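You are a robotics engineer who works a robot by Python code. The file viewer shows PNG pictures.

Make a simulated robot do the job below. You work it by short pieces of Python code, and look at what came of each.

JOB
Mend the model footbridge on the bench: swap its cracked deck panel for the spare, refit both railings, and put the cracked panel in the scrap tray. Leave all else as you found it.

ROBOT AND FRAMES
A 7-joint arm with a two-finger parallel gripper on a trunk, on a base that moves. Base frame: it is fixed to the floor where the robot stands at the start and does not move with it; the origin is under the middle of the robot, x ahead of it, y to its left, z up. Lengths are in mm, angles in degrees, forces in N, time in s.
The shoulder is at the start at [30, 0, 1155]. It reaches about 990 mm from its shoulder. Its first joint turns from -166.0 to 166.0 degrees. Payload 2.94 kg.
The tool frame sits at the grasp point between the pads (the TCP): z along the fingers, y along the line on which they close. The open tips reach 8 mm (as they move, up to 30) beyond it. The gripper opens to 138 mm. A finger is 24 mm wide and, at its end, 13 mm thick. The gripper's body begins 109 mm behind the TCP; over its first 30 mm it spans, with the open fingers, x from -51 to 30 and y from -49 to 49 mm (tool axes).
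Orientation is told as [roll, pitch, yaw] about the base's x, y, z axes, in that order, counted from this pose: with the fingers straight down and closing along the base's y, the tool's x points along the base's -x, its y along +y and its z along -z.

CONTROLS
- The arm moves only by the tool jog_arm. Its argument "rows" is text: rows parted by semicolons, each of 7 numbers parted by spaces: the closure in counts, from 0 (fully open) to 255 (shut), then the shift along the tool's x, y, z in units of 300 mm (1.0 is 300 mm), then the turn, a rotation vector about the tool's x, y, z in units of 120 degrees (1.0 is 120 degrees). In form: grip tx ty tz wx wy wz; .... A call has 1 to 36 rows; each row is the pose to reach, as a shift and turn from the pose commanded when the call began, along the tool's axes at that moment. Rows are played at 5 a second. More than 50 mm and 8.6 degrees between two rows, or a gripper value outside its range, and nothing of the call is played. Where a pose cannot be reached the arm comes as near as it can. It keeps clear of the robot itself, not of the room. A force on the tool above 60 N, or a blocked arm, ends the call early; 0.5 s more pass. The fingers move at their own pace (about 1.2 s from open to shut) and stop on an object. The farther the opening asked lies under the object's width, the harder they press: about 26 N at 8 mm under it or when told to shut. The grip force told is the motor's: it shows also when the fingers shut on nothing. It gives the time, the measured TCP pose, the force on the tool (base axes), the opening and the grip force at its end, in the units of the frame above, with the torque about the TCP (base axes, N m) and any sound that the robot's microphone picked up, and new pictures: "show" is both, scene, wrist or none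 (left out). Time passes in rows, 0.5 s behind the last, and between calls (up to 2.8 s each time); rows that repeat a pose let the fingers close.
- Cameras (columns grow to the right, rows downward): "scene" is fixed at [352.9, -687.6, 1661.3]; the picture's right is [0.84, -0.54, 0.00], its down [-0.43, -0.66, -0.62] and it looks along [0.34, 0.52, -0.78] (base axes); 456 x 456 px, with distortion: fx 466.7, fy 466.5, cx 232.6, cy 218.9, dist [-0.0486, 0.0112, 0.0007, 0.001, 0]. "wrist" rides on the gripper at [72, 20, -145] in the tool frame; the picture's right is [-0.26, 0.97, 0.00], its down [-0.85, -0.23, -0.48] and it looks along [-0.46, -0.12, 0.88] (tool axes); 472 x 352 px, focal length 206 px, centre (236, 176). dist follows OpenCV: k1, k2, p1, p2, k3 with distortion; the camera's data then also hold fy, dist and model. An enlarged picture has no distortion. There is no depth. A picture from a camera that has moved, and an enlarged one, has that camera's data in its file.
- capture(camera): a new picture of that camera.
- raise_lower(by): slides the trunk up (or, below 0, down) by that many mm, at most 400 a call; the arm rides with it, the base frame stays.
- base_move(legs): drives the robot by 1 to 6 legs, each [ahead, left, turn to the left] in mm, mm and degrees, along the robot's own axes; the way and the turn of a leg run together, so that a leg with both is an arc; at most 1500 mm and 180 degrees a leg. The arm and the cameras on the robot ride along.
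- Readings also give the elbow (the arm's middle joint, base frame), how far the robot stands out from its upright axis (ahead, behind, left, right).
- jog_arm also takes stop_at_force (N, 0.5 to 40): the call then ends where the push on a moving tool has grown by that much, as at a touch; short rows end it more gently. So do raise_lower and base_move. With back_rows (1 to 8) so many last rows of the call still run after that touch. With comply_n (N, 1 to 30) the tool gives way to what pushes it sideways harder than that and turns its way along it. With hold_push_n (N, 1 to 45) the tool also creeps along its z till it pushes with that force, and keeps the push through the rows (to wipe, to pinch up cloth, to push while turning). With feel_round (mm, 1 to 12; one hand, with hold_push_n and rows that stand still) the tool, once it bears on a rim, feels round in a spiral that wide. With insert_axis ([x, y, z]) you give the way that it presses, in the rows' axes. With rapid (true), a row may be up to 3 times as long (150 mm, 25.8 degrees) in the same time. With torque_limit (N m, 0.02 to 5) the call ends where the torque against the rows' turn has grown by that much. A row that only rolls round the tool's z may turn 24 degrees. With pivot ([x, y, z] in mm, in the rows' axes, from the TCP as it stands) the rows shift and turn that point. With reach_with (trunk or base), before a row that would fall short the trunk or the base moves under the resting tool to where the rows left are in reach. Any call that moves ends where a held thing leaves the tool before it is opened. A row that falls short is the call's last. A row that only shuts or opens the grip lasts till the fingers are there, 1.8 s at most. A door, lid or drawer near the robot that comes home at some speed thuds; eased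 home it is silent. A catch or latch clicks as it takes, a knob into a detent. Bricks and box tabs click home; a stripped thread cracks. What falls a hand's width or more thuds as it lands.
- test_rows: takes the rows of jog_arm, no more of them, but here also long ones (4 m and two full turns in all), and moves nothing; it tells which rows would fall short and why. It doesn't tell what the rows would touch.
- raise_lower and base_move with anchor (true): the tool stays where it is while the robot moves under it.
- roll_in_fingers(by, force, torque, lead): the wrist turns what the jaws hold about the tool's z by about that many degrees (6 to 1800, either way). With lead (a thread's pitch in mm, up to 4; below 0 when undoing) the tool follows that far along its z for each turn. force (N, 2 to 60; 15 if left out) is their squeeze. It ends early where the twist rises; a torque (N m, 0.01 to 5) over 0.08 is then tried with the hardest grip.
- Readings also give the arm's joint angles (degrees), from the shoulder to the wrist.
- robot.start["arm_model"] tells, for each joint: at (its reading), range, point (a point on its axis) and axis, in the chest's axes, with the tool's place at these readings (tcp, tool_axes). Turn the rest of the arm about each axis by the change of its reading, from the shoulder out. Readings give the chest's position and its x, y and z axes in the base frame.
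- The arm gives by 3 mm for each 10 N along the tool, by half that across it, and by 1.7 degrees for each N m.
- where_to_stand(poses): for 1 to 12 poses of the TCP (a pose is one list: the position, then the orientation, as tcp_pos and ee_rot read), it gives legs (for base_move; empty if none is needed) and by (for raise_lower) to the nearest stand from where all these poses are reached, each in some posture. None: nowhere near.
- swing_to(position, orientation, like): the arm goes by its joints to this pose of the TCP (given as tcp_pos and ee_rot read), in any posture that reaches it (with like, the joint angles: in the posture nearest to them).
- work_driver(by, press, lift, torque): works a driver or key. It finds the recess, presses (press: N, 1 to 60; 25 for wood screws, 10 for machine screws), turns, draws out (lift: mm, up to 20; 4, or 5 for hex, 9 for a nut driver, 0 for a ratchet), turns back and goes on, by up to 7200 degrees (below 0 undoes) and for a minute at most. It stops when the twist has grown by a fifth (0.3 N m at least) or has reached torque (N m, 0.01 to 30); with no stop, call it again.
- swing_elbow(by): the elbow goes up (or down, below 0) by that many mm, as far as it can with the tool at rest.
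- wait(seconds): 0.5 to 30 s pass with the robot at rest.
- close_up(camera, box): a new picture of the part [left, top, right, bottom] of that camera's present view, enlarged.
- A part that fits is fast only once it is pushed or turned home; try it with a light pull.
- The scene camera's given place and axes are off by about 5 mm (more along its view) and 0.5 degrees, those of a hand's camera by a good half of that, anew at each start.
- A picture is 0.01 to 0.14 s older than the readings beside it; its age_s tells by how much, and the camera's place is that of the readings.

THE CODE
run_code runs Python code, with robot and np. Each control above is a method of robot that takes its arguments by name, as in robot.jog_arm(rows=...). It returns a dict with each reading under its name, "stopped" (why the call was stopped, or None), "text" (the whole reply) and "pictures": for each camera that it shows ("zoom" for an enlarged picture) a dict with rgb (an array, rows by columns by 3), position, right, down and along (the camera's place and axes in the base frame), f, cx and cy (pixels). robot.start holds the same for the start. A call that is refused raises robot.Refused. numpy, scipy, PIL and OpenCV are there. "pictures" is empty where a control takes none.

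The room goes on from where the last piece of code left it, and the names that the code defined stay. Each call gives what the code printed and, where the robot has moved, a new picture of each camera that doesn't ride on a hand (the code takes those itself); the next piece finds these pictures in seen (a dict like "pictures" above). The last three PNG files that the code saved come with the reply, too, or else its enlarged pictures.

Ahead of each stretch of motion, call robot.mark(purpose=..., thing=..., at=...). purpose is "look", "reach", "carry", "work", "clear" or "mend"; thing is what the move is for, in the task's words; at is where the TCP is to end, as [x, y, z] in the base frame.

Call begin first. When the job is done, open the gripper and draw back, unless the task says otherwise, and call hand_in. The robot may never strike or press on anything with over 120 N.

Request:
begin()

```text
The code runs in /workdir/runs/start0.
time: 0.0
tcp_pos: [384.0, -101.2, 1126.6]
ee_rot: [0.0, 0.1, 0.0]
ft_force: [-0.1, -0.2, -0.5]
moment: [0.01, 0.01, -0.02]
gripper_width: 137.9
grip_force: 0.0
joint angles: [-15.1, 0.3, -31.2, 114.5, 0.2, 65.3, -16.2]
elbow: [64.4, -8.5, 1516.0]
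trunk travel left (down, up): [-375.0, 79.0]
robot x, y, heading: [-0.3, 0.6, -0.1]
stands out: [435.0, 283.0, 283.0, 283.0]
chest position: [-0.4, 1.0, 1154.9]
chest axes: [[1.0, 0.0, 0.0], [0.0, 1.0, 0.0], [0.0, 0.0, 1.0]]
at 0 s; pictures: scene
```

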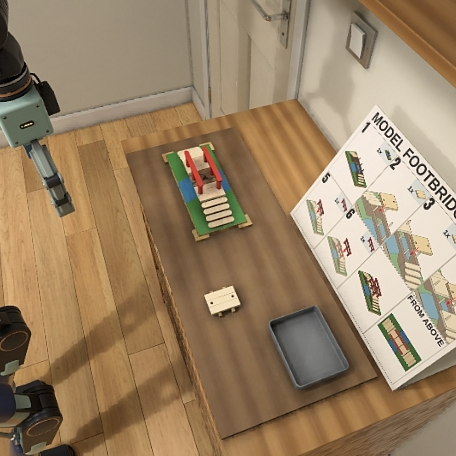

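```python
from PIL import Image
import json
def save(p,name,scale=1):
    im=Image.fromarray(p['rgb'] if isinstance(p,dict) else p)
    if scale!=1: im=im.resize((int(im.width*scale),int(im.height*scale)),Image.LANCZOS)
    im.save(name)
print(robot.start.keys())
print(robot.start['arm_model'])
r=robot.close_up(camera='scene',box=[150,130,270,250]); z1=r['pictures']['zoom']; print(r['text']); print({k:v for k,v in z1.items() if k!='rgb'}, z1['rgb'].shape)
save(z1,'a.png')
r=robot.close_up(camera='scene',box=[285,100,456,390]); z2=r['pictures']['zoom'];save(z2,'b.png')
r=robot.close_up(camera='scene',box=[185,265,261,341]); z3=r['pictures']['zoom'];save(z3,'c.png')
```

```text
dict_keys(['stopped', 'text', 'time', 'tcp_pos', 'ee_rot', 'ft_force', 'moment', 'gripper_width', 'grip_force', 'joint angles', 'elbow', 'trunk travel left (down, up)', 'robot x, y, heading', 'stands out', 'chest position', 'chest axes', 'pictures', 'arm_model'])
{'at': [-15.08, 0.29, -31.22, 114.45, 0.16, 65.31, -16.21], 'range': [[-164.0, 164.0], [-84.0, 118.0], [-147.0, 147.0], [2.0, 147.0], [-164.0, 164.0], [-115.0, 115.0], [-172.0, 172.0]], 'point': [[30.0, 0.0, -140.0], [30.0, 0.0, 0.0], [30.5, 0.1, 108.0], [64.6, -9.0, 359.8], [176.1, -41.3, 344.1], [383.7, -101.7, 244.7], [383.7, -101.7, 174.7]], 'axis': [[0.0, 0.0, -1.0], [-0.2601, 0.9656, 0.0], [0.0049, 0.0013, 1.0], [0.278, 0.9606, -0.0026], [0.8724, -0.2537, -0.4179], [0.2792, 0.9602, 0.0], [-0.0001, 0.0, -1.0]], 'slides': [False, False, False, False, False, False, False], 'tcp': [383.7, -101.7, -27.3], 'tool_axes': [[-1.0, 0.0, 0.0001], [0.0, 1.0, 0.0], [-0.0001, 0.0, -1.0]]}
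3.78 times; it has an f, cx and cy of its own
{'position': array([ 352.9, -687.6, 1661.3]), 'right': array([ 0.8392, -0.5438,  0.    ]), 'down': array([-0.4261, -0.6576, -0.6214]), 'along': array([ 0.3379,  0.5215, -0.7835]), 'f': 1766.1, 'cx': 313.9, 'cy': 337.8, 'age_s': 0.087} (456, 456, 3)
at 0 s; pictures: a.png, b.png, c.png
```

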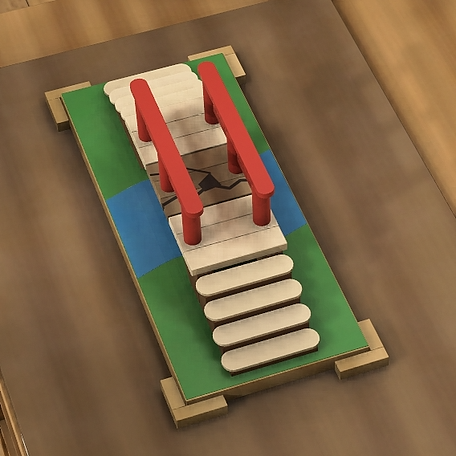

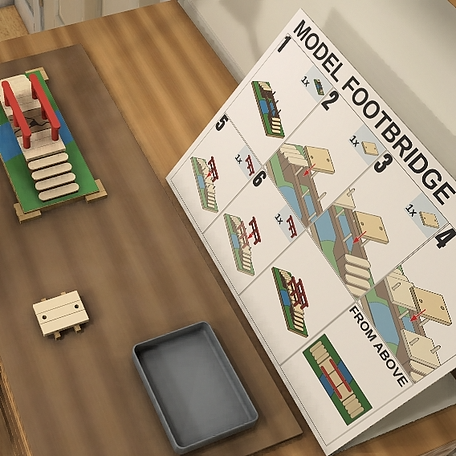

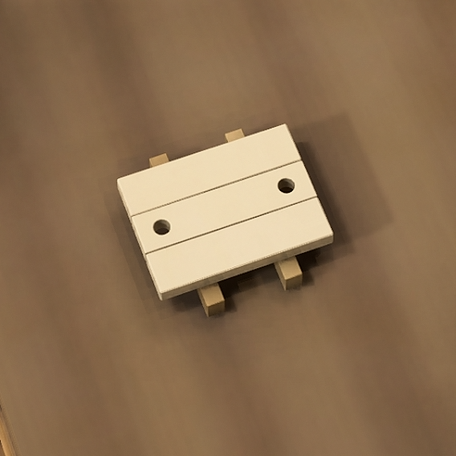

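```python
def zoom(box,name,cam='scene',scale=2):
    r=robot.close_up(camera=cam,box=box); z=r['pictures']['zoom']; save(z,name,scale); return z
zoom([335,130,425,220],'a.png');
zoom([345,180,435,270],'b.png');
zoom([366,220,456,310],'c.png');
```

```text
at 0 s; pictures: a.png, b.png, c.png
```

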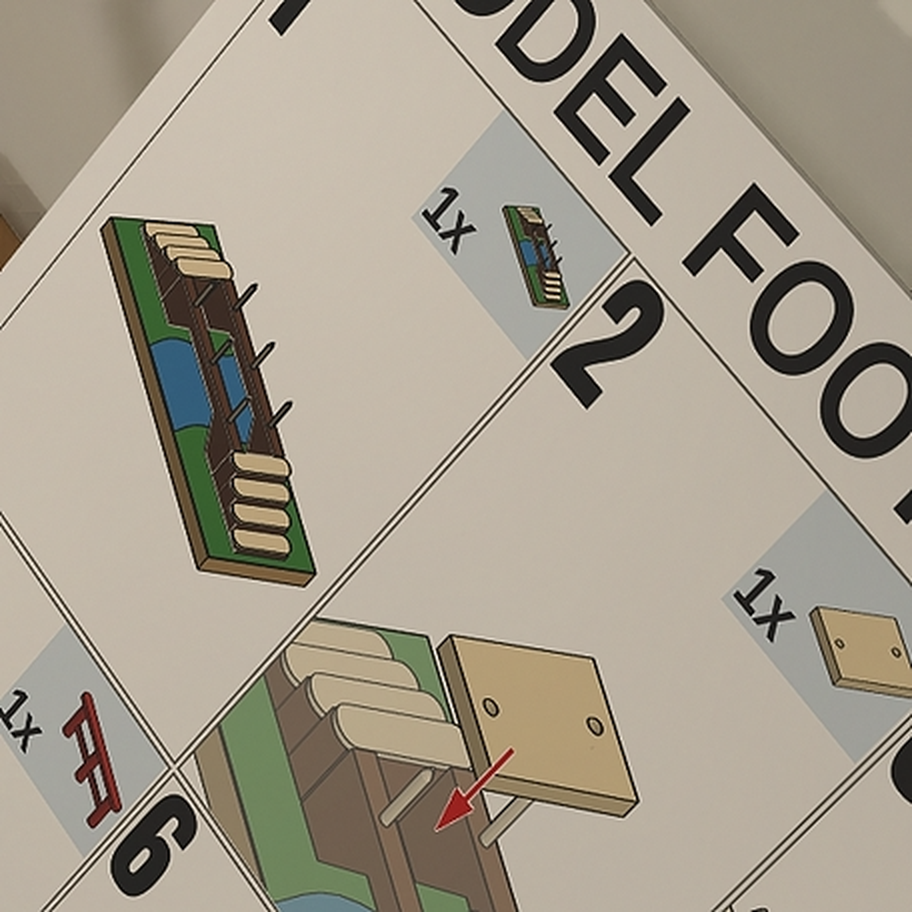

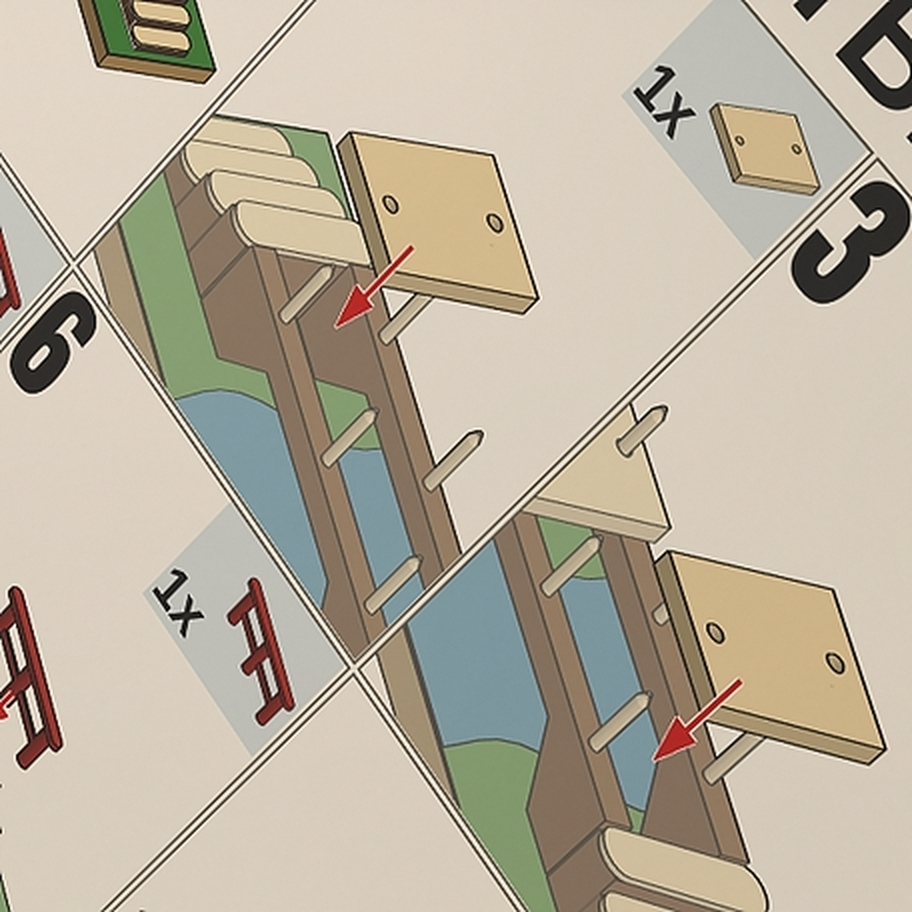

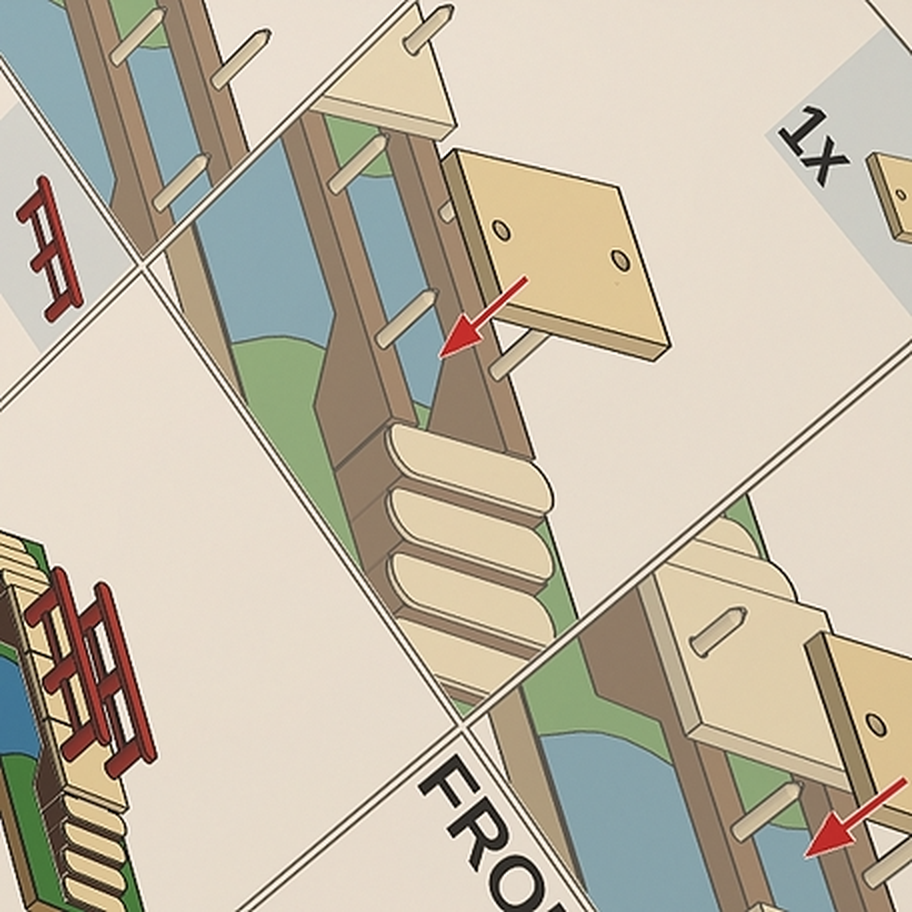

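```python
zoom([295,180,385,290],'a.png');
zoom([340,255,440,385],'b.png');
zb=zoom([165,140,241,216],'c.png');
```

```text
at 0 s; pictures: a.png, b.png, c.png
```

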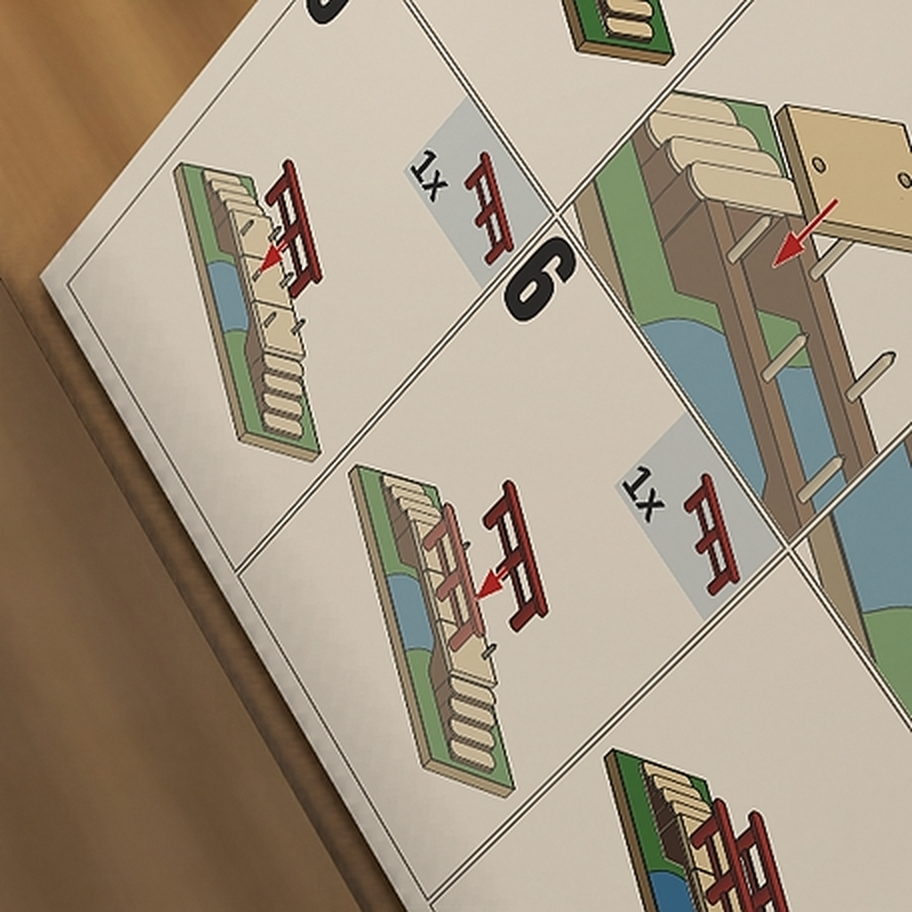

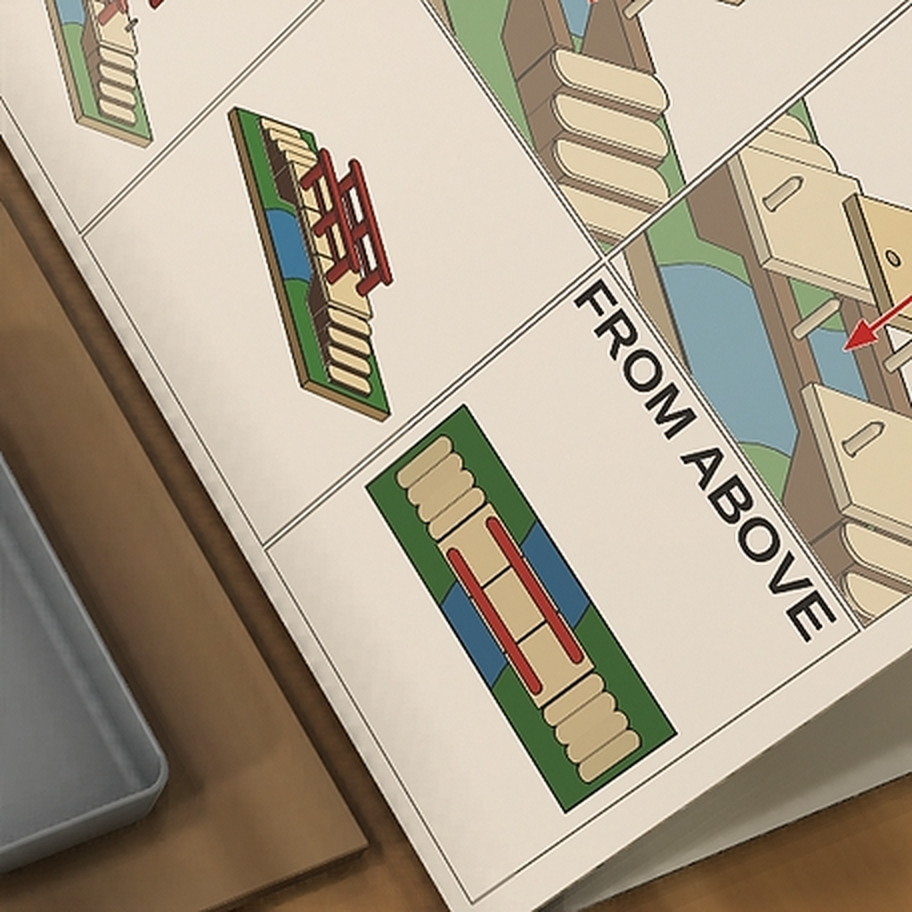

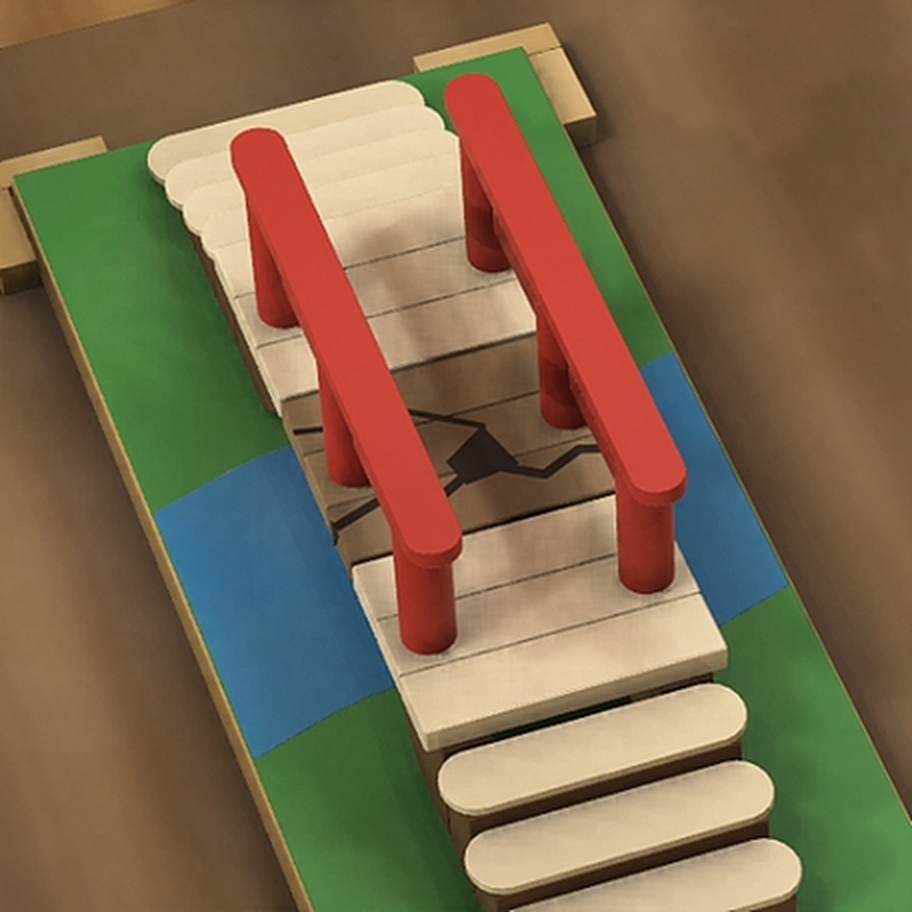

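```python
r=robot.capture(camera='wrist'); w0=r['pictures']['wrist']; print({k:v for k,v in w0.items() if k!='rgb'}); save(w0,'a.png',2)
r=robot.capture(camera='scene'); s0=r['pictures']['scene']; print({k:v for k,v in s0.items() if k!='rgb'}); save(s0,'b.png',2)
```

```text
{'position': array([ 311. ,  -81.8, 1272.2]), 'right': array([ 2.625e-01,  9.650e-01, -6.000e-04]), 'down': array([ 0.8497, -0.2308,  0.474 ]), 'along': array([ 0.4573, -0.125 , -0.8805]), 'f': 205.8, 'cx': 236.0, 'cy': 176.0, 'age_s': 0.1}
{'position': array([ 352.9, -687.6, 1661.3]), 'right': array([ 0.8392, -0.5438,  0.    ]), 'down': array([-0.4261, -0.6576, -0.6214]), 'along': array([ 0.3379,  0.5215, -0.7835]), 'f': 466.7, 'cx': 232.6, 'cy': 218.9, 'fy': 466.5, 'dist': array([-0.0486,  0.0112,  0.0007,  0.001 ,  0.    ]), 'model': 'radial', 'age_s': 0.087}
at 0 s; pictures: a.png, b.png
```

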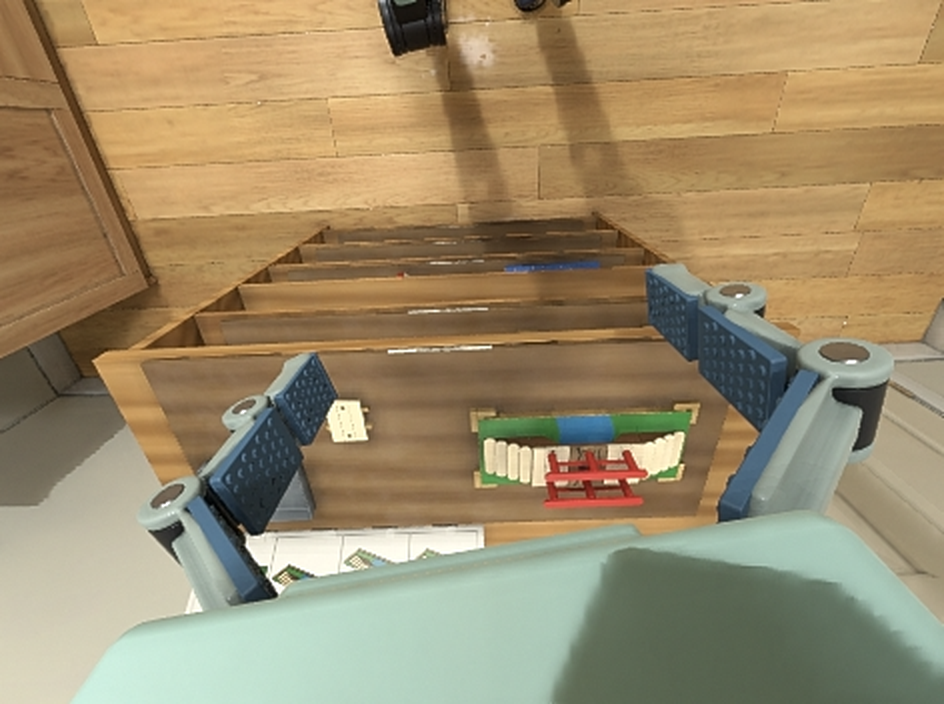

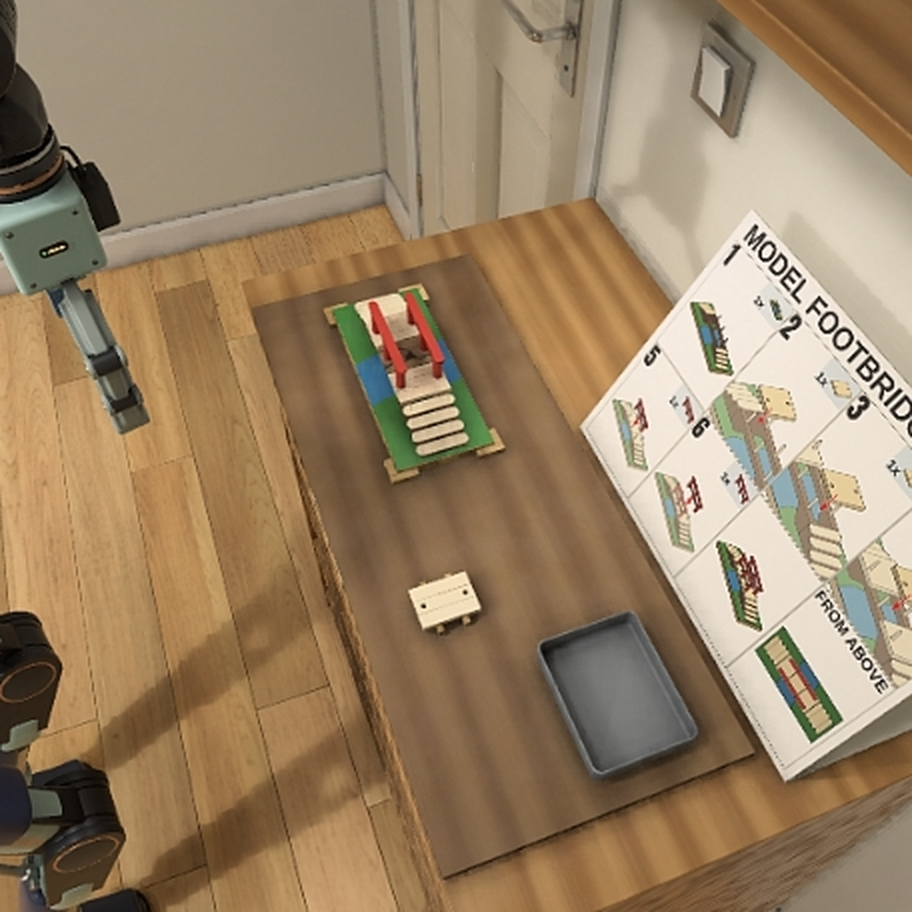

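```python
wz1=zoom([230,170,360,280],'a.png','wrist'); print({k:v for k,v in wz1.items() if k!='rgb'}, wz1['rgb'].shape)
wz2=zoom([255,200,335,260],'b.png','wrist')
wz3=zoom([135,180,215,240],'c.png','wrist')
```

```text
{'position': array([ 311. ,  -81.8, 1272.2]), 'right': array([ 2.625e-01,  9.650e-01, -6.000e-04]), 'down': array([ 0.8497, -0.2308,  0.474 ]), 'along': array([ 0.4573, -0.125 , -0.8805]), 'f': 658.5, 'cx': 47.2, 'cy': 19.2, 'age_s': 0.1} (352, 472, 3)
at 0 s; pictures: a.png, b.png, c.png
```

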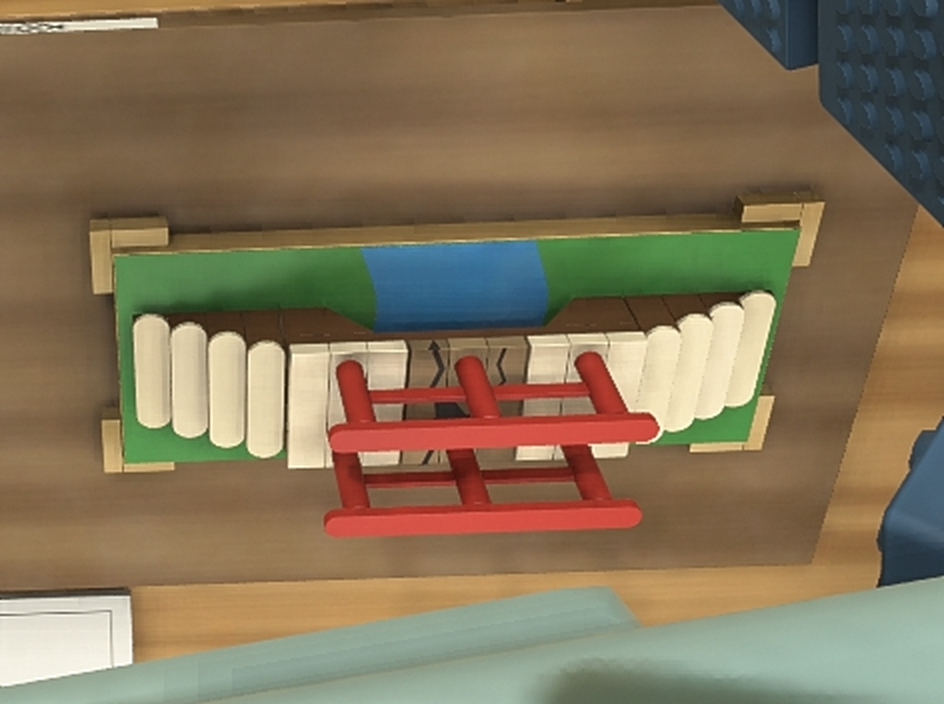

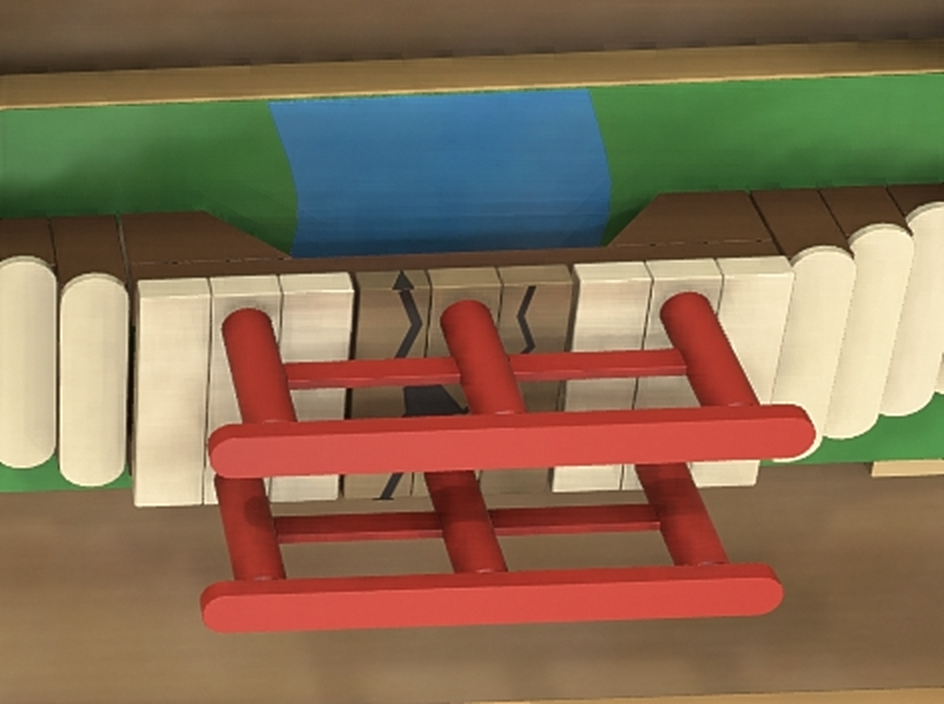

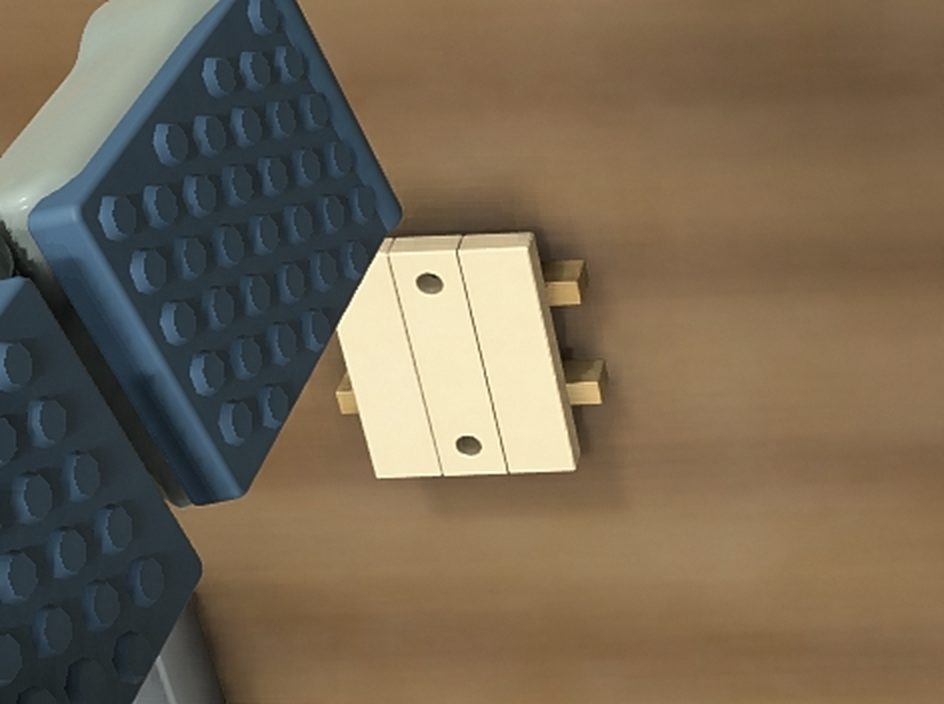

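```python
import cv2
from scipy.spatial.transform import Rotation as Rot
np.set_printoptions(precision=2,suppress=True,linewidth=150)
def ray(p,u,v,s=1):
    # u,v in a picture saved at scale s
    u=(u+0.5)/s-0.5; v=(v+0.5)/s-0.5
    if 'dist' in p:
        K=np.array([[p['f'],0,p['cx']],[0,p['fy'],p['cy']],[0,0,1]])
        x,y=cv2.undistortPoints(np.array([[[u,v]]],float),K,np.array(p['dist'],float))[0,0]
    else: x=(u-p['cx'])/p['f']; y=(v-p['cy'])/p['f']
    d=x*np.array(p['right'])+y*np.array(p['down'])+np.array(p['along'])
    return np.array(p['position'],float), d/np.linalg.norm(d)
def tri(*rays):
    A=np.zeros((3,3));b=np.zeros(3)
    for o,d in rays:
        M=np.eye(3)-np.outer(d,d);A+=M;b+=M@o
    X=np.linalg.solve(A,b)
    return X,[round(float(np.linalg.norm(np.cross(X-o,d))),2) for o,d in rays]
def onz(r,z):
    o,d=r; return o+d*(z-o[2])/d[2]
def proj(p,X,s=1):
    X=np.array(X,float)-p['position']; z=X@p['along']
    u=p['cx']+p['f']*(X@p['right'])/z; v=p['cy']+p['f']*(X@p['down'])/z
    return np.stack([(u+0.5)*s-0.5,(v+0.5)*s-0.5],-1)
P={}
for n,a,b in [('sp_h1',ray(z3,162,227),ray(wz3,429,283,2)),('sp_h2',ray(z3,286,185.5),ray(wz3,468,445,2)),
 ('sp -x+y',ray(z3,117,179),ray(wz3,532,246,2)),('sp +x+y',ray(z3,287,124),ray(wz3,576,470,2)),('sp +x-y',ray(z3,333,234),ray(wz3,377,477,2)),
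 ('base -x+y',ray(z1,61,94),ray(wz1,800,228,2)),('base +x+y',ray(z1,222,53),ray(wz1,748,441,2)),('base +x-y',ray(z1,369,347),ray(wz1,124,462,2)),('base -x-y',ray(z1,186,401),ray(wz1,115,255,2)),
 ('railA -y',ray(zb,433,533,2),ray(wz2,236,456,2)),('railA +y',ray(zb,257,147,2),ray(wz2,792,437,2)),
 ('railB -y',ray(zb,658,472,2),ray(wz2,226,613,2)),('railB +y',ray(zb,472,93,2),ray(wz2,760,595,2)),
 ('deck -x-y',ray(zb,425,735,2),ray(wz2,138,297,2)),('deck +x-y',ray(zb,726,651,2),ray(wz2,135,506,2)),
 ('crack -x-y',ray(zb,353,567,2),ray(wz2,354,290,2)),('crack -x+y',ray(zb,281,401,2),ray(wz2,576,281,2)),
 ]:
    P[n],e=tri(a,b); print(n,P[n],e)
```

```text
sp_h1 [ 552.08 -309.24  869.1 ] [1.3, 1.3]
sp_h2 [ 593.17 -318.24  869.36] [1.31, 1.31]
sp -x+y [ 549.42 -285.94  868.  ] [1.55, 1.55]
sp +x+y [ 606.   -299.03  868.69] [1.35, 1.35]
sp +x-y [ 596.38 -340.77  869.03] [1.34, 1.34]
base -x+y [666.72  95.3  870.17] [0.3, 0.3]
base +x+y [773.75  72.75 869.59] [0.37, 0.37]
base +x-y [ 719.11 -180.99  867.17] [1.0, 1.0]
base -x-y [ 612.37 -156.97  867.23] [1.47, 1.47]
railA -y [661.71 -88.26 934.43] [0.76, 0.76]
railA +y [683.46  13.64 935.32] [0.73, 0.73]
railB -y [702.73 -97.59 934.69] [0.72, 0.72]
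railB +y [724.97   4.69 934.97] [0.71, 0.71]
deck -x-y [ 650.8  -100.32  898.46] [0.87, 0.87]
deck +x-y [ 707.38 -112.38  898.37] [1.18, 1.18]
crack -x-y [660.23 -58.06 898.67] [0.83, 0.83]
crack -x+y [669.5  -14.65 899.17] [0.49, 0.49]
at 0 s; pictures: none, as the robot has not moved
```

```python
print('mat +x+y',tri(ray(s0,466,254,2),ray(wz1,811,564,2)))
print('mat -x-y',tri(ray(s0,444,877,2),ray(w0,141,360,2)))
print('sheet corner',tri(ray(s0,581,429,2),ray(wz1,131,596,2)))
print('stick1 top', tri(ray(z3,149,156),ray(wz3,578,281,2)), tri(ray(z3,166,153),ray(wz3,584,304,2)))
print('stick2 top', tri(ray(z3,225,133),ray(wz3,599,381,2)), tri(ray(z3,242,129),ray(wz3,604,404,2)))
for n,u,v,z in [('tray',541,645,880),('tray',634,610,880),('tray',699,736,880),('tray',594,779,880),('mat',252,309,855),('mat',444,877,855),('mat',753,756,855),('mat',466,254,855),
  ('bench',243,283,850),('bench',595,198,850),('sheet',581,429,852),('sheet',785,780,852),('sheettop',754,210,1050),('sheettop',754,210,1100),('shelf',718,0,1300),('shelf',911,175,1300),('shelf',718,0,1400),('shelf',911,175,1400)]:
    print(n,onz(ray(s0,u,v,2),z))
zt=zoom([255,290,365,400],'a.png')
zs=zoom([0,60,110,230],'b.png')
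```

```text
mat +x+y (array([862.91,  98.85, 864.85]), [0.6, 0.6])
mat -x-y (array([ 438.76, -520.69,  850.26]), [1.18, 1.18])
sheet corner (array([ 820.75, -204.4 ,  849.16]), [2.02, 2.02])
stick1 top (array([ 563.17, -282.31,  863.64]), [1.14, 1.14]) (array([ 569.01, -283.76,  862.86]), [1.55, 1.55])
stick2 top (array([ 588.82, -288.13,  863.09]), [1.29, 1.29]) (array([ 594.69, -289.58,  862.83]), [1.6, 1.6])
tray [ 616.69 -406.45  880.  ]
tray [ 710.4  -424.94  880.  ]
tray [ 680.43 -549.67  880.  ]
tray [ 582.48 -529.51  880.  ]
mat [589.16 166.25 855.  ]
mat [ 439.43 -521.45  855.  ]
mat [ 718.49 -584.93  855.  ]
mat [868.69 107.81 855.  ]
bench [601.15 222.09 850.  ]
bench [1088.71  114.94  850.  ]
sheet [ 817.12 -207.76  852.  ]
sheet [ 728.39 -615.43  852.  ]
sheettop [1035.57 -188.55 1050.  ]
sheettop [ 979.74 -229.37 1100.  ]
shelf [ 924.25 -179.05 1300.  ]
shelf [ 869.31 -420.94 1300.  ]
shelf [ 766.11 -319.8  1400.  ]
shelf [ 726.38 -494.74 1400.  ]
at 0 s; pictures: a.png, b.png
```

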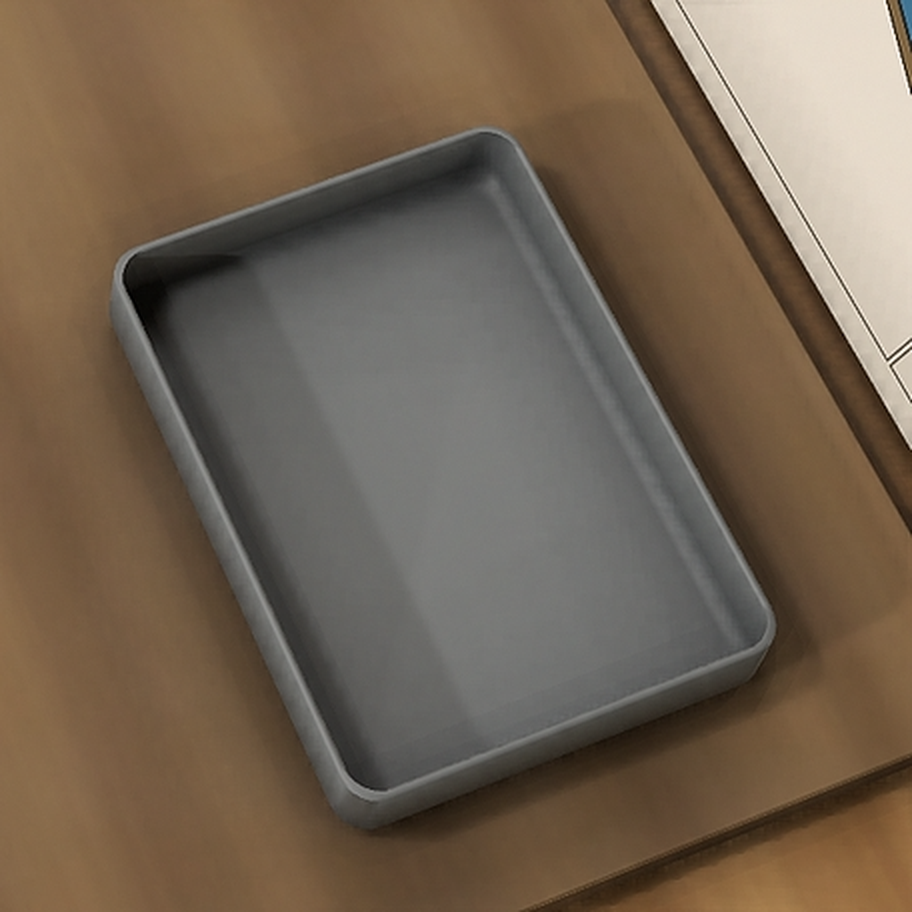

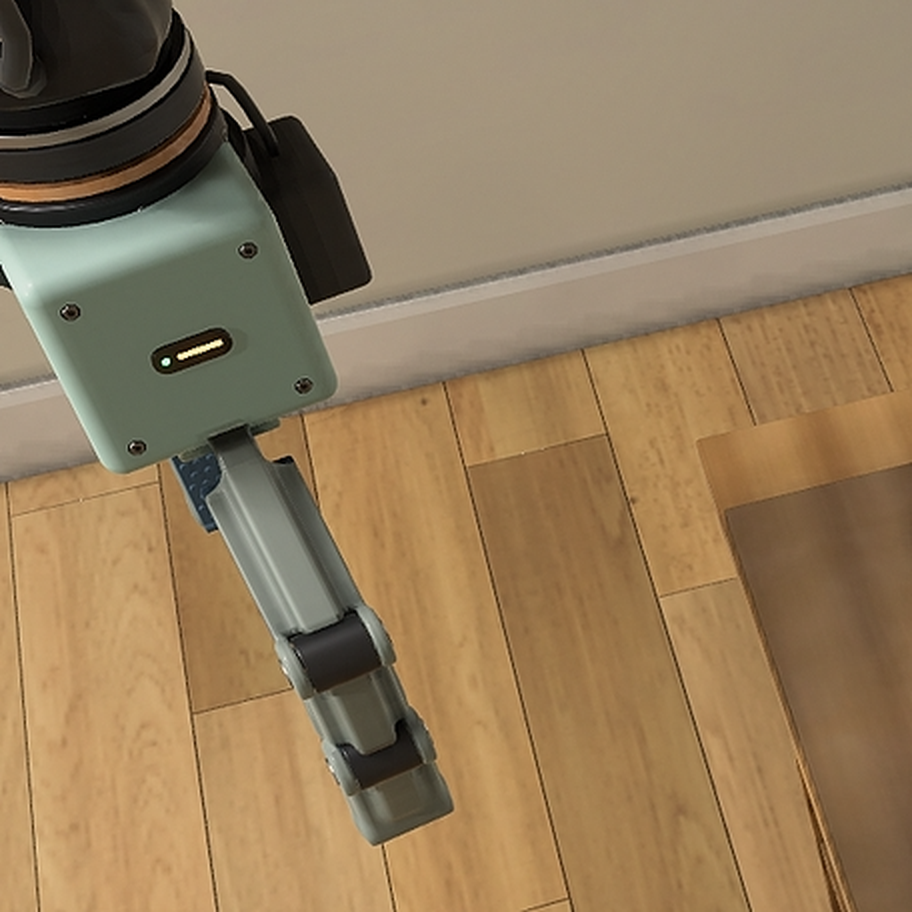

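```python
R0=np.diag([-1.,1,-1])
def Rof(rpy): return Rot.from_euler('xyz',rpy,degrees=True).as_matrix()@R0
def rpyof(R): return Rot.from_matrix(R@R0.T).as_euler('xyz',degrees=True)
YAW=-102.1
poses=[[672,-37,955,0,0,YAW],[714,-46,955,0,0,YAW],[714,-46,1020,0,0,YAW],[572,-313,890,0,0,YAW],[647,-478,890,0,0,YAW],[647,-478,980,0,0,YAW]]
print(robot.where_to_stand(poses=poses)['text'])
print(robot.where_to_stand(poses=poses[:4])['text'])
```

```text
legs: [[225.0, -75.0, 0.0]]
by: 0.0
legs: [[150.0, 0.0, 0.0]]
by: 0.0
at 0 s; pictures: scene
```

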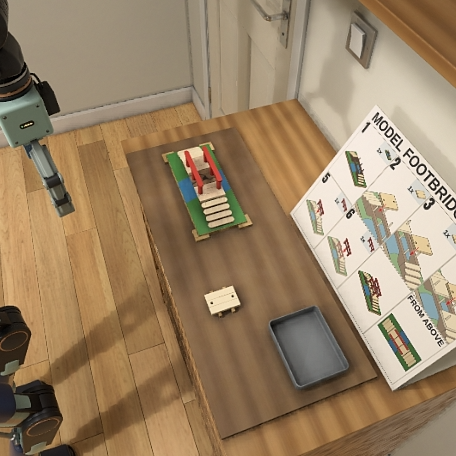

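```python
print('cabinet corner',onz(ray(w0,150,285,2),0), 'bench foot',onz(ray(w0,328,226,2),0),onz(ray(w0,597,211,2),0))
robot.mark(purpose='reach',thing='near railing',at=[524,-211,1127])
r=robot.base_move(legs=[[140,-110,0]]); print(r['text']); last=r
w1=robot.capture(camera='wrist')['pictures']['wrist']; save(w1,'a.png',2)
```

```text
cabinet corner [  460.14 -1201.9      0.  ] bench foot [ 439.96 -568.93    0.  ] [609.16 218.36   0.  ]
time: 1.9
tcp_pos: [524.1, -211.6, 1127.6]
ee_rot: [0.0, 0.1, 0.0]
ft_force: [-0.2, 0.2, -0.4]
moment: [0.01, 0.02, 0.05]
gripper_width: 137.9
grip_force: 0.0
joint angles: [-15.1, 0.3, -31.2, 114.5, 0.2, 65.3, -16.2]
elbow: [206.7, -117.9, 1515.5]
trunk travel left (down, up): [-375.0, 79.0]
robot x, y, heading: [135.8, -107.9, 0.0]
stands out: [435.0, 283.0, 283.0, 283.0]
chest position: [138.4, -110.3, 1155.6]
chest axes: [[1.0, 0.0, -0.0001], [0.0, 1.0, 0.0001], [0.0001, -0.0001, 1.0]]
at 2 s; pictures: scene, a.png
```

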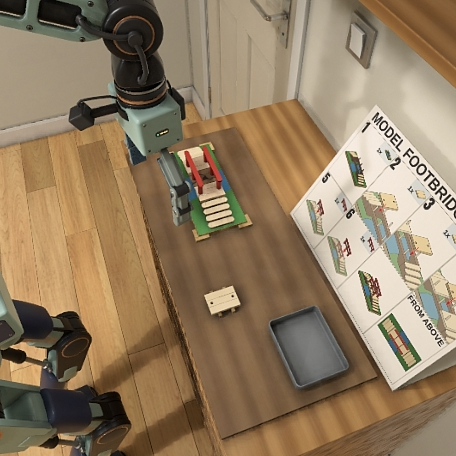

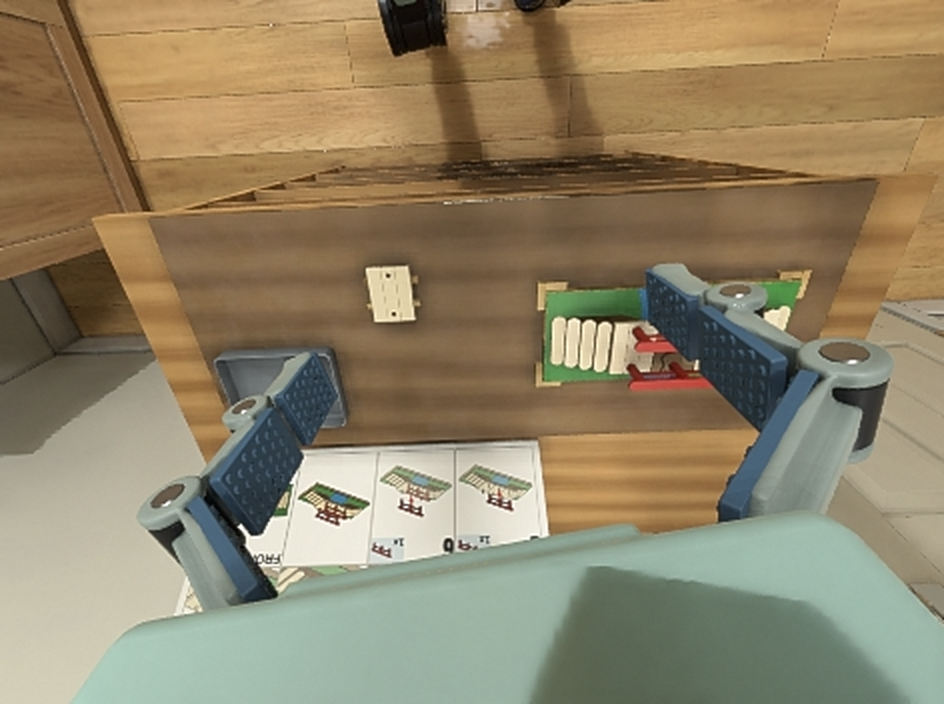

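```python
w1a=zoom([155,117,235,177],'a.png','wrist')
w1b=zoom([255,130,355,205],'b.png','wrist')
w1c=zoom([95,160,195,235],'c.png','wrist')
pose1=(np.array(last['tcp_pos']),np.array(last['ee_rot']))
print({k:v for k,v in w1a.items() if k!='rgb'})
```

```text
{'position': array([ 451.6, -191.7, 1273.2]), 'right': array([0.26, 0.96, 0.  ]), 'down': array([ 0.85, -0.23,  0.48]), 'along': array([ 0.46, -0.12, -0.88]), 'f': 1207.3, 'cx': 476.5, 'cy': 346.1, 'age_s': 0.103}
at 2 s; pictures: a.png, b.png, c.png
```

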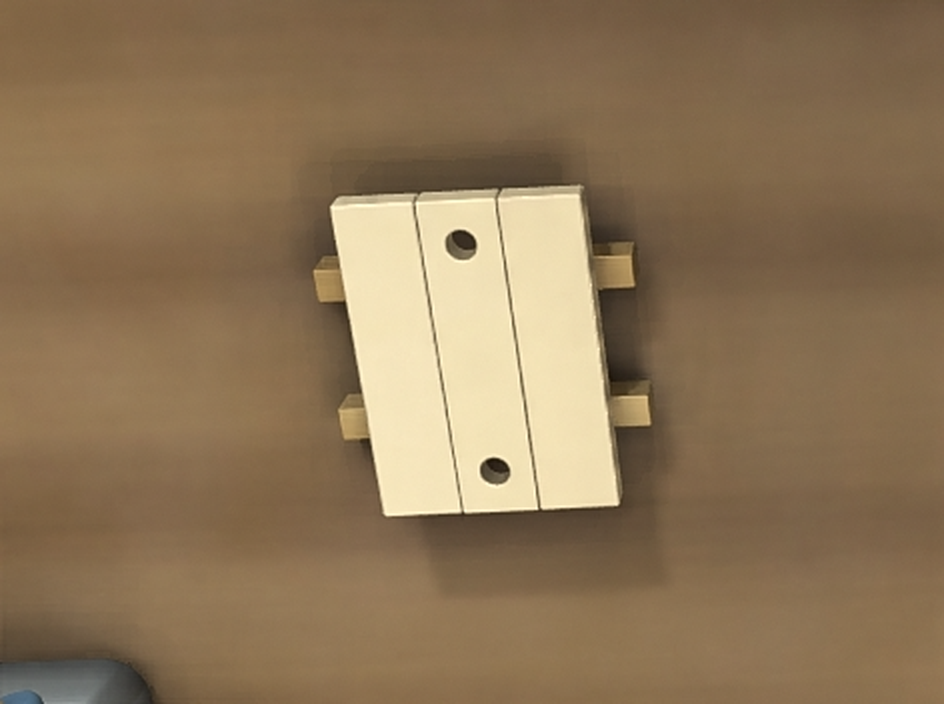

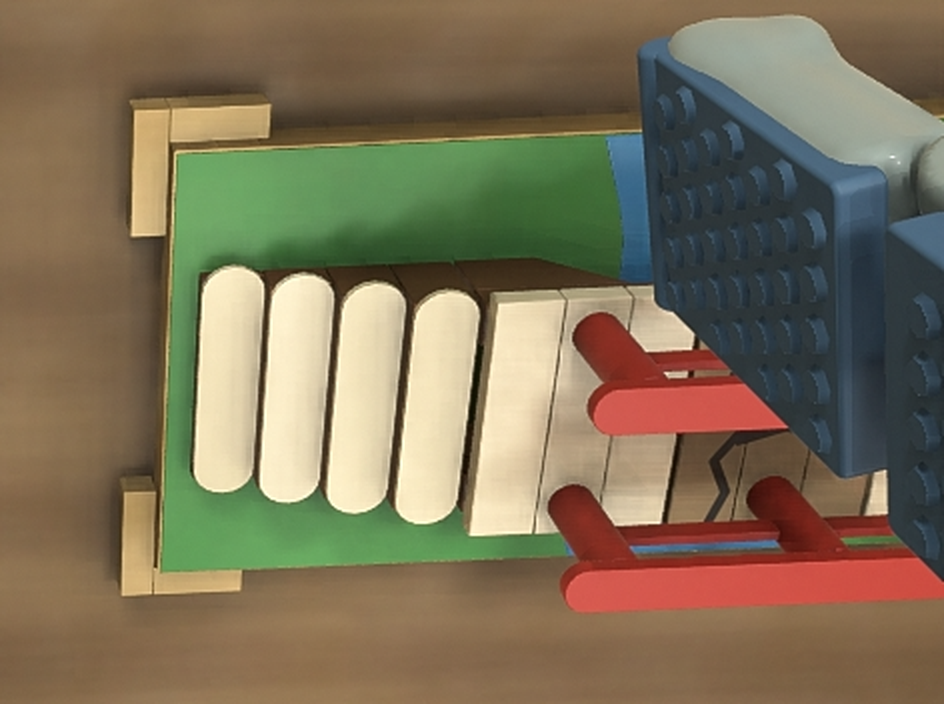

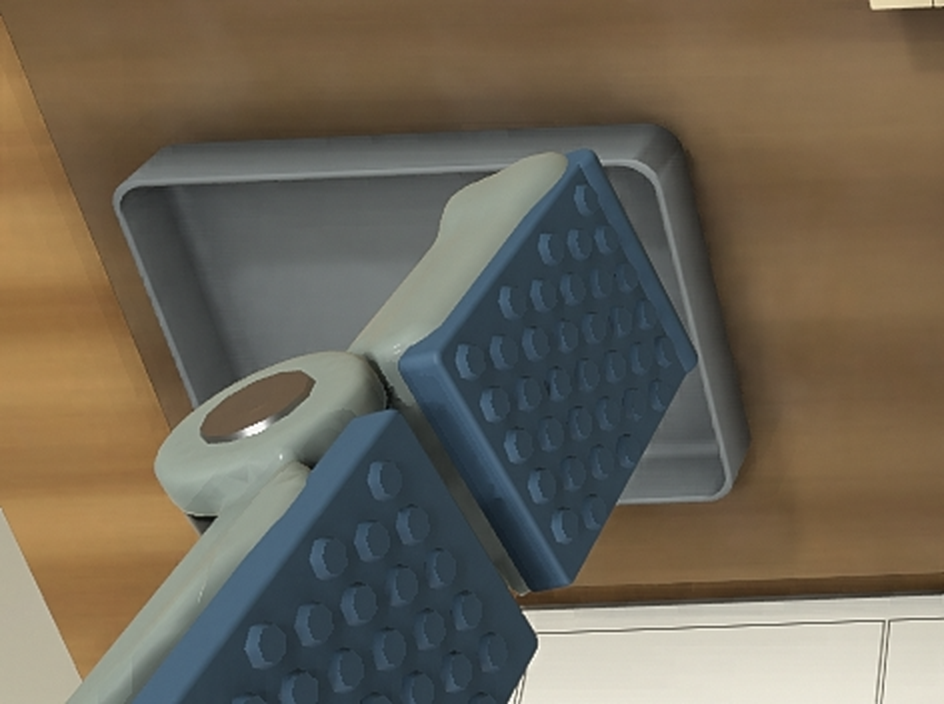

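```python
class S: pass
st=S(); st.p=np.array(last['tcp_pos'],float); st.R=Rof(last['ee_rot']); st.g=0; st.last=last; st.log=[]
def mkrows(ps,Rs,gs):
    rows=[]
    for p,R,g in zip(ps,Rs,gs):
        t=st.R.T@(np.array(p)-st.p)/300
        w=Rot.from_matrix(st.R.T@R).as_rotvec(degrees=True)/120
        rows.append('%d %.6f %.6f %.6f %.6f %.6f %.6f'%(round(g),*t,*w))
    return '; '.join(rows)
def brief(r):
    print('t',r['time'],'tcp',r['tcp_pos'],'rot',r['ee_rot'],'F',r['ft_force'],'M',r['moment'],'w',r['gripper_width'],'gf',r['grip_force'],'stopped',r['stopped'])
def play(ps,Rs,gs,verbose=False,**kw):
    r=robot.jog_arm(rows=mkrows(ps,Rs,gs),**kw)
    if r['stopped'] is None and 'hold_push_n' not in kw and 'comply_n' not in kw:
        st.p=np.array(ps[-1],float); st.R=Rs[-1]
    else:
        st.p=np.array(r['tcp_pos'],float); st.R=Rof(r['ee_rot'])
    st.g=gs[-1]; st.last=r; st.log.append(r)
    known=('time','tcp_pos','ee_rot','ft_force','moment','gripper_width','grip_force','joint angles','elbow','trunk travel','robot x','stands out','chest')
    if verbose: print(r['text'])
    else:
        brief(r)
        for l in r['text'].split('\n'):
            if not l.startswith(known): print('  >',l)
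    print('cmd',st.p,rpyof(st.R))
    return r
def path(way,R1=None,g1=None,vmax=36,wmax=7.5,rad=25,n=None,gspan=(0,1),rspan=(0,1),acc=9):
    """rounded polyline from the commanded pose through way, eased at both ends"""
    pts=[st.p]+[np.array(w,float) for w in way]
    dense=[pts[0]]
    for i in range(1,len(pts)-1):
        a,b,c=pts[i-1],pts[i],pts[i+1]
        la,lc=np.linalg.norm(b-a),np.linalg.norm(c-b)
        rr=rad[i-1] if hasattr(rad,'__len__') else rad
        ra=min(rr,la*(0.999 if i==1 else 0.5)); rc=min(rr,lc*(0.999 if i==len(pts)-2 else 0.5))
        A=b+(a-b)*ra/la; C=b+(c-b)*rc/lc
        for t in np.linspace(0,1,20): dense.append((1-t)**2*A+2*t*(1-t)*b+t*t*C)
    dense.append(pts[-1]); dense=np.array(dense)
    s=np.r_[0,np.cumsum(np.linalg.norm(np.diff(dense,axis=0),axis=1))]; L=s[-1]
    R1=st.R if R1 is None else R1; g1=st.g if g1 is None else g1
    rv=Rot.from_matrix(st.R.T@R1).as_rotvec(); ang=np.degrees(np.linalg.norm(rv))
    if n is None: n=int(max(2,np.ceil(1.5*L/vmax),np.ceil(1.5*ang/wmax/(rspan[1]-rspan[0])),np.ceil(np.sqrt(6*L/acc))))
    ease=lambda t:(lambda t:t*t*(3-2*t))(np.clip(t,0,1))
    ps=[];Rs=[];gs=[]
    for k in range(1,n+1):
        t=k/n; e=ease(t)
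        ps.append(np.array([np.interp(e*L,s,dense[:,j]) for j in range(3)]))
        Rs.append(st.R@Rot.from_rotvec(rv*ease((t-rspan[0])/(rspan[1]-rspan[0]))).as_matrix())
        gs.append(st.g+(g1-st.g)*np.clip((t-gspan[0])/(gspan[1]-gspan[0]),0,1))
    return ps,Rs,gs
RW=Rof([0,0,YAW])
robot.mark(purpose='reach',thing='near railing',at=[672.6,-37.3,1000])
pl=path([[672.6,-37.3,1060],[672.6,-37.3,1000]],RW,200,rad=55,gspan=(0.1,0.8))
print(len(pl[0]), robot.test_rows(rows=mkrows(*pl))['text'])
r=play(*pl,verbose=True)
w2=robot.capture(camera='wrist')['pictures']['wrist']; save(w2,'a.png',2); pose2=(np.array(r['tcp_pos']),np.array(r['ee_rot']))
```

```text
21 every row is in reach
time: 6.6
tcp_pos: [672.9, -36.6, 1000.8]
ee_rot: [0.2, 0.0, -102.0]
ft_force: [1.1, 1.0, -0.4]
moment: [0.0, -0.02, -0.02]
gripper_width: 29.6
grip_force: 0.0
joint angles: [-31.8, 32.6, -31.7, 97.2, 20.0, 55.8, 94.8]
elbow: [367.1, -10.0, 1442.6]
joints allow a turn about the tool's z of: [110.0, -330.0]
trunk travel left (down, up): [-375.0, 79.0]
robot x, y, heading: [136.2, -108.2, 0.0]
stands out: [588.0, 283.0, 283.0, 283.0]
chest position: [138.7, -110.5, 1155.6]
chest axes: [[1.0, 0.0, 0.0], [0.0, 1.0, -0.0001], [0.0, 0.0001, 1.0]]
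cmd [ 672.6  -37.3 1000. ] [   0.     0.  -102.1]
at 7 s; pictures: scene, a.png
```

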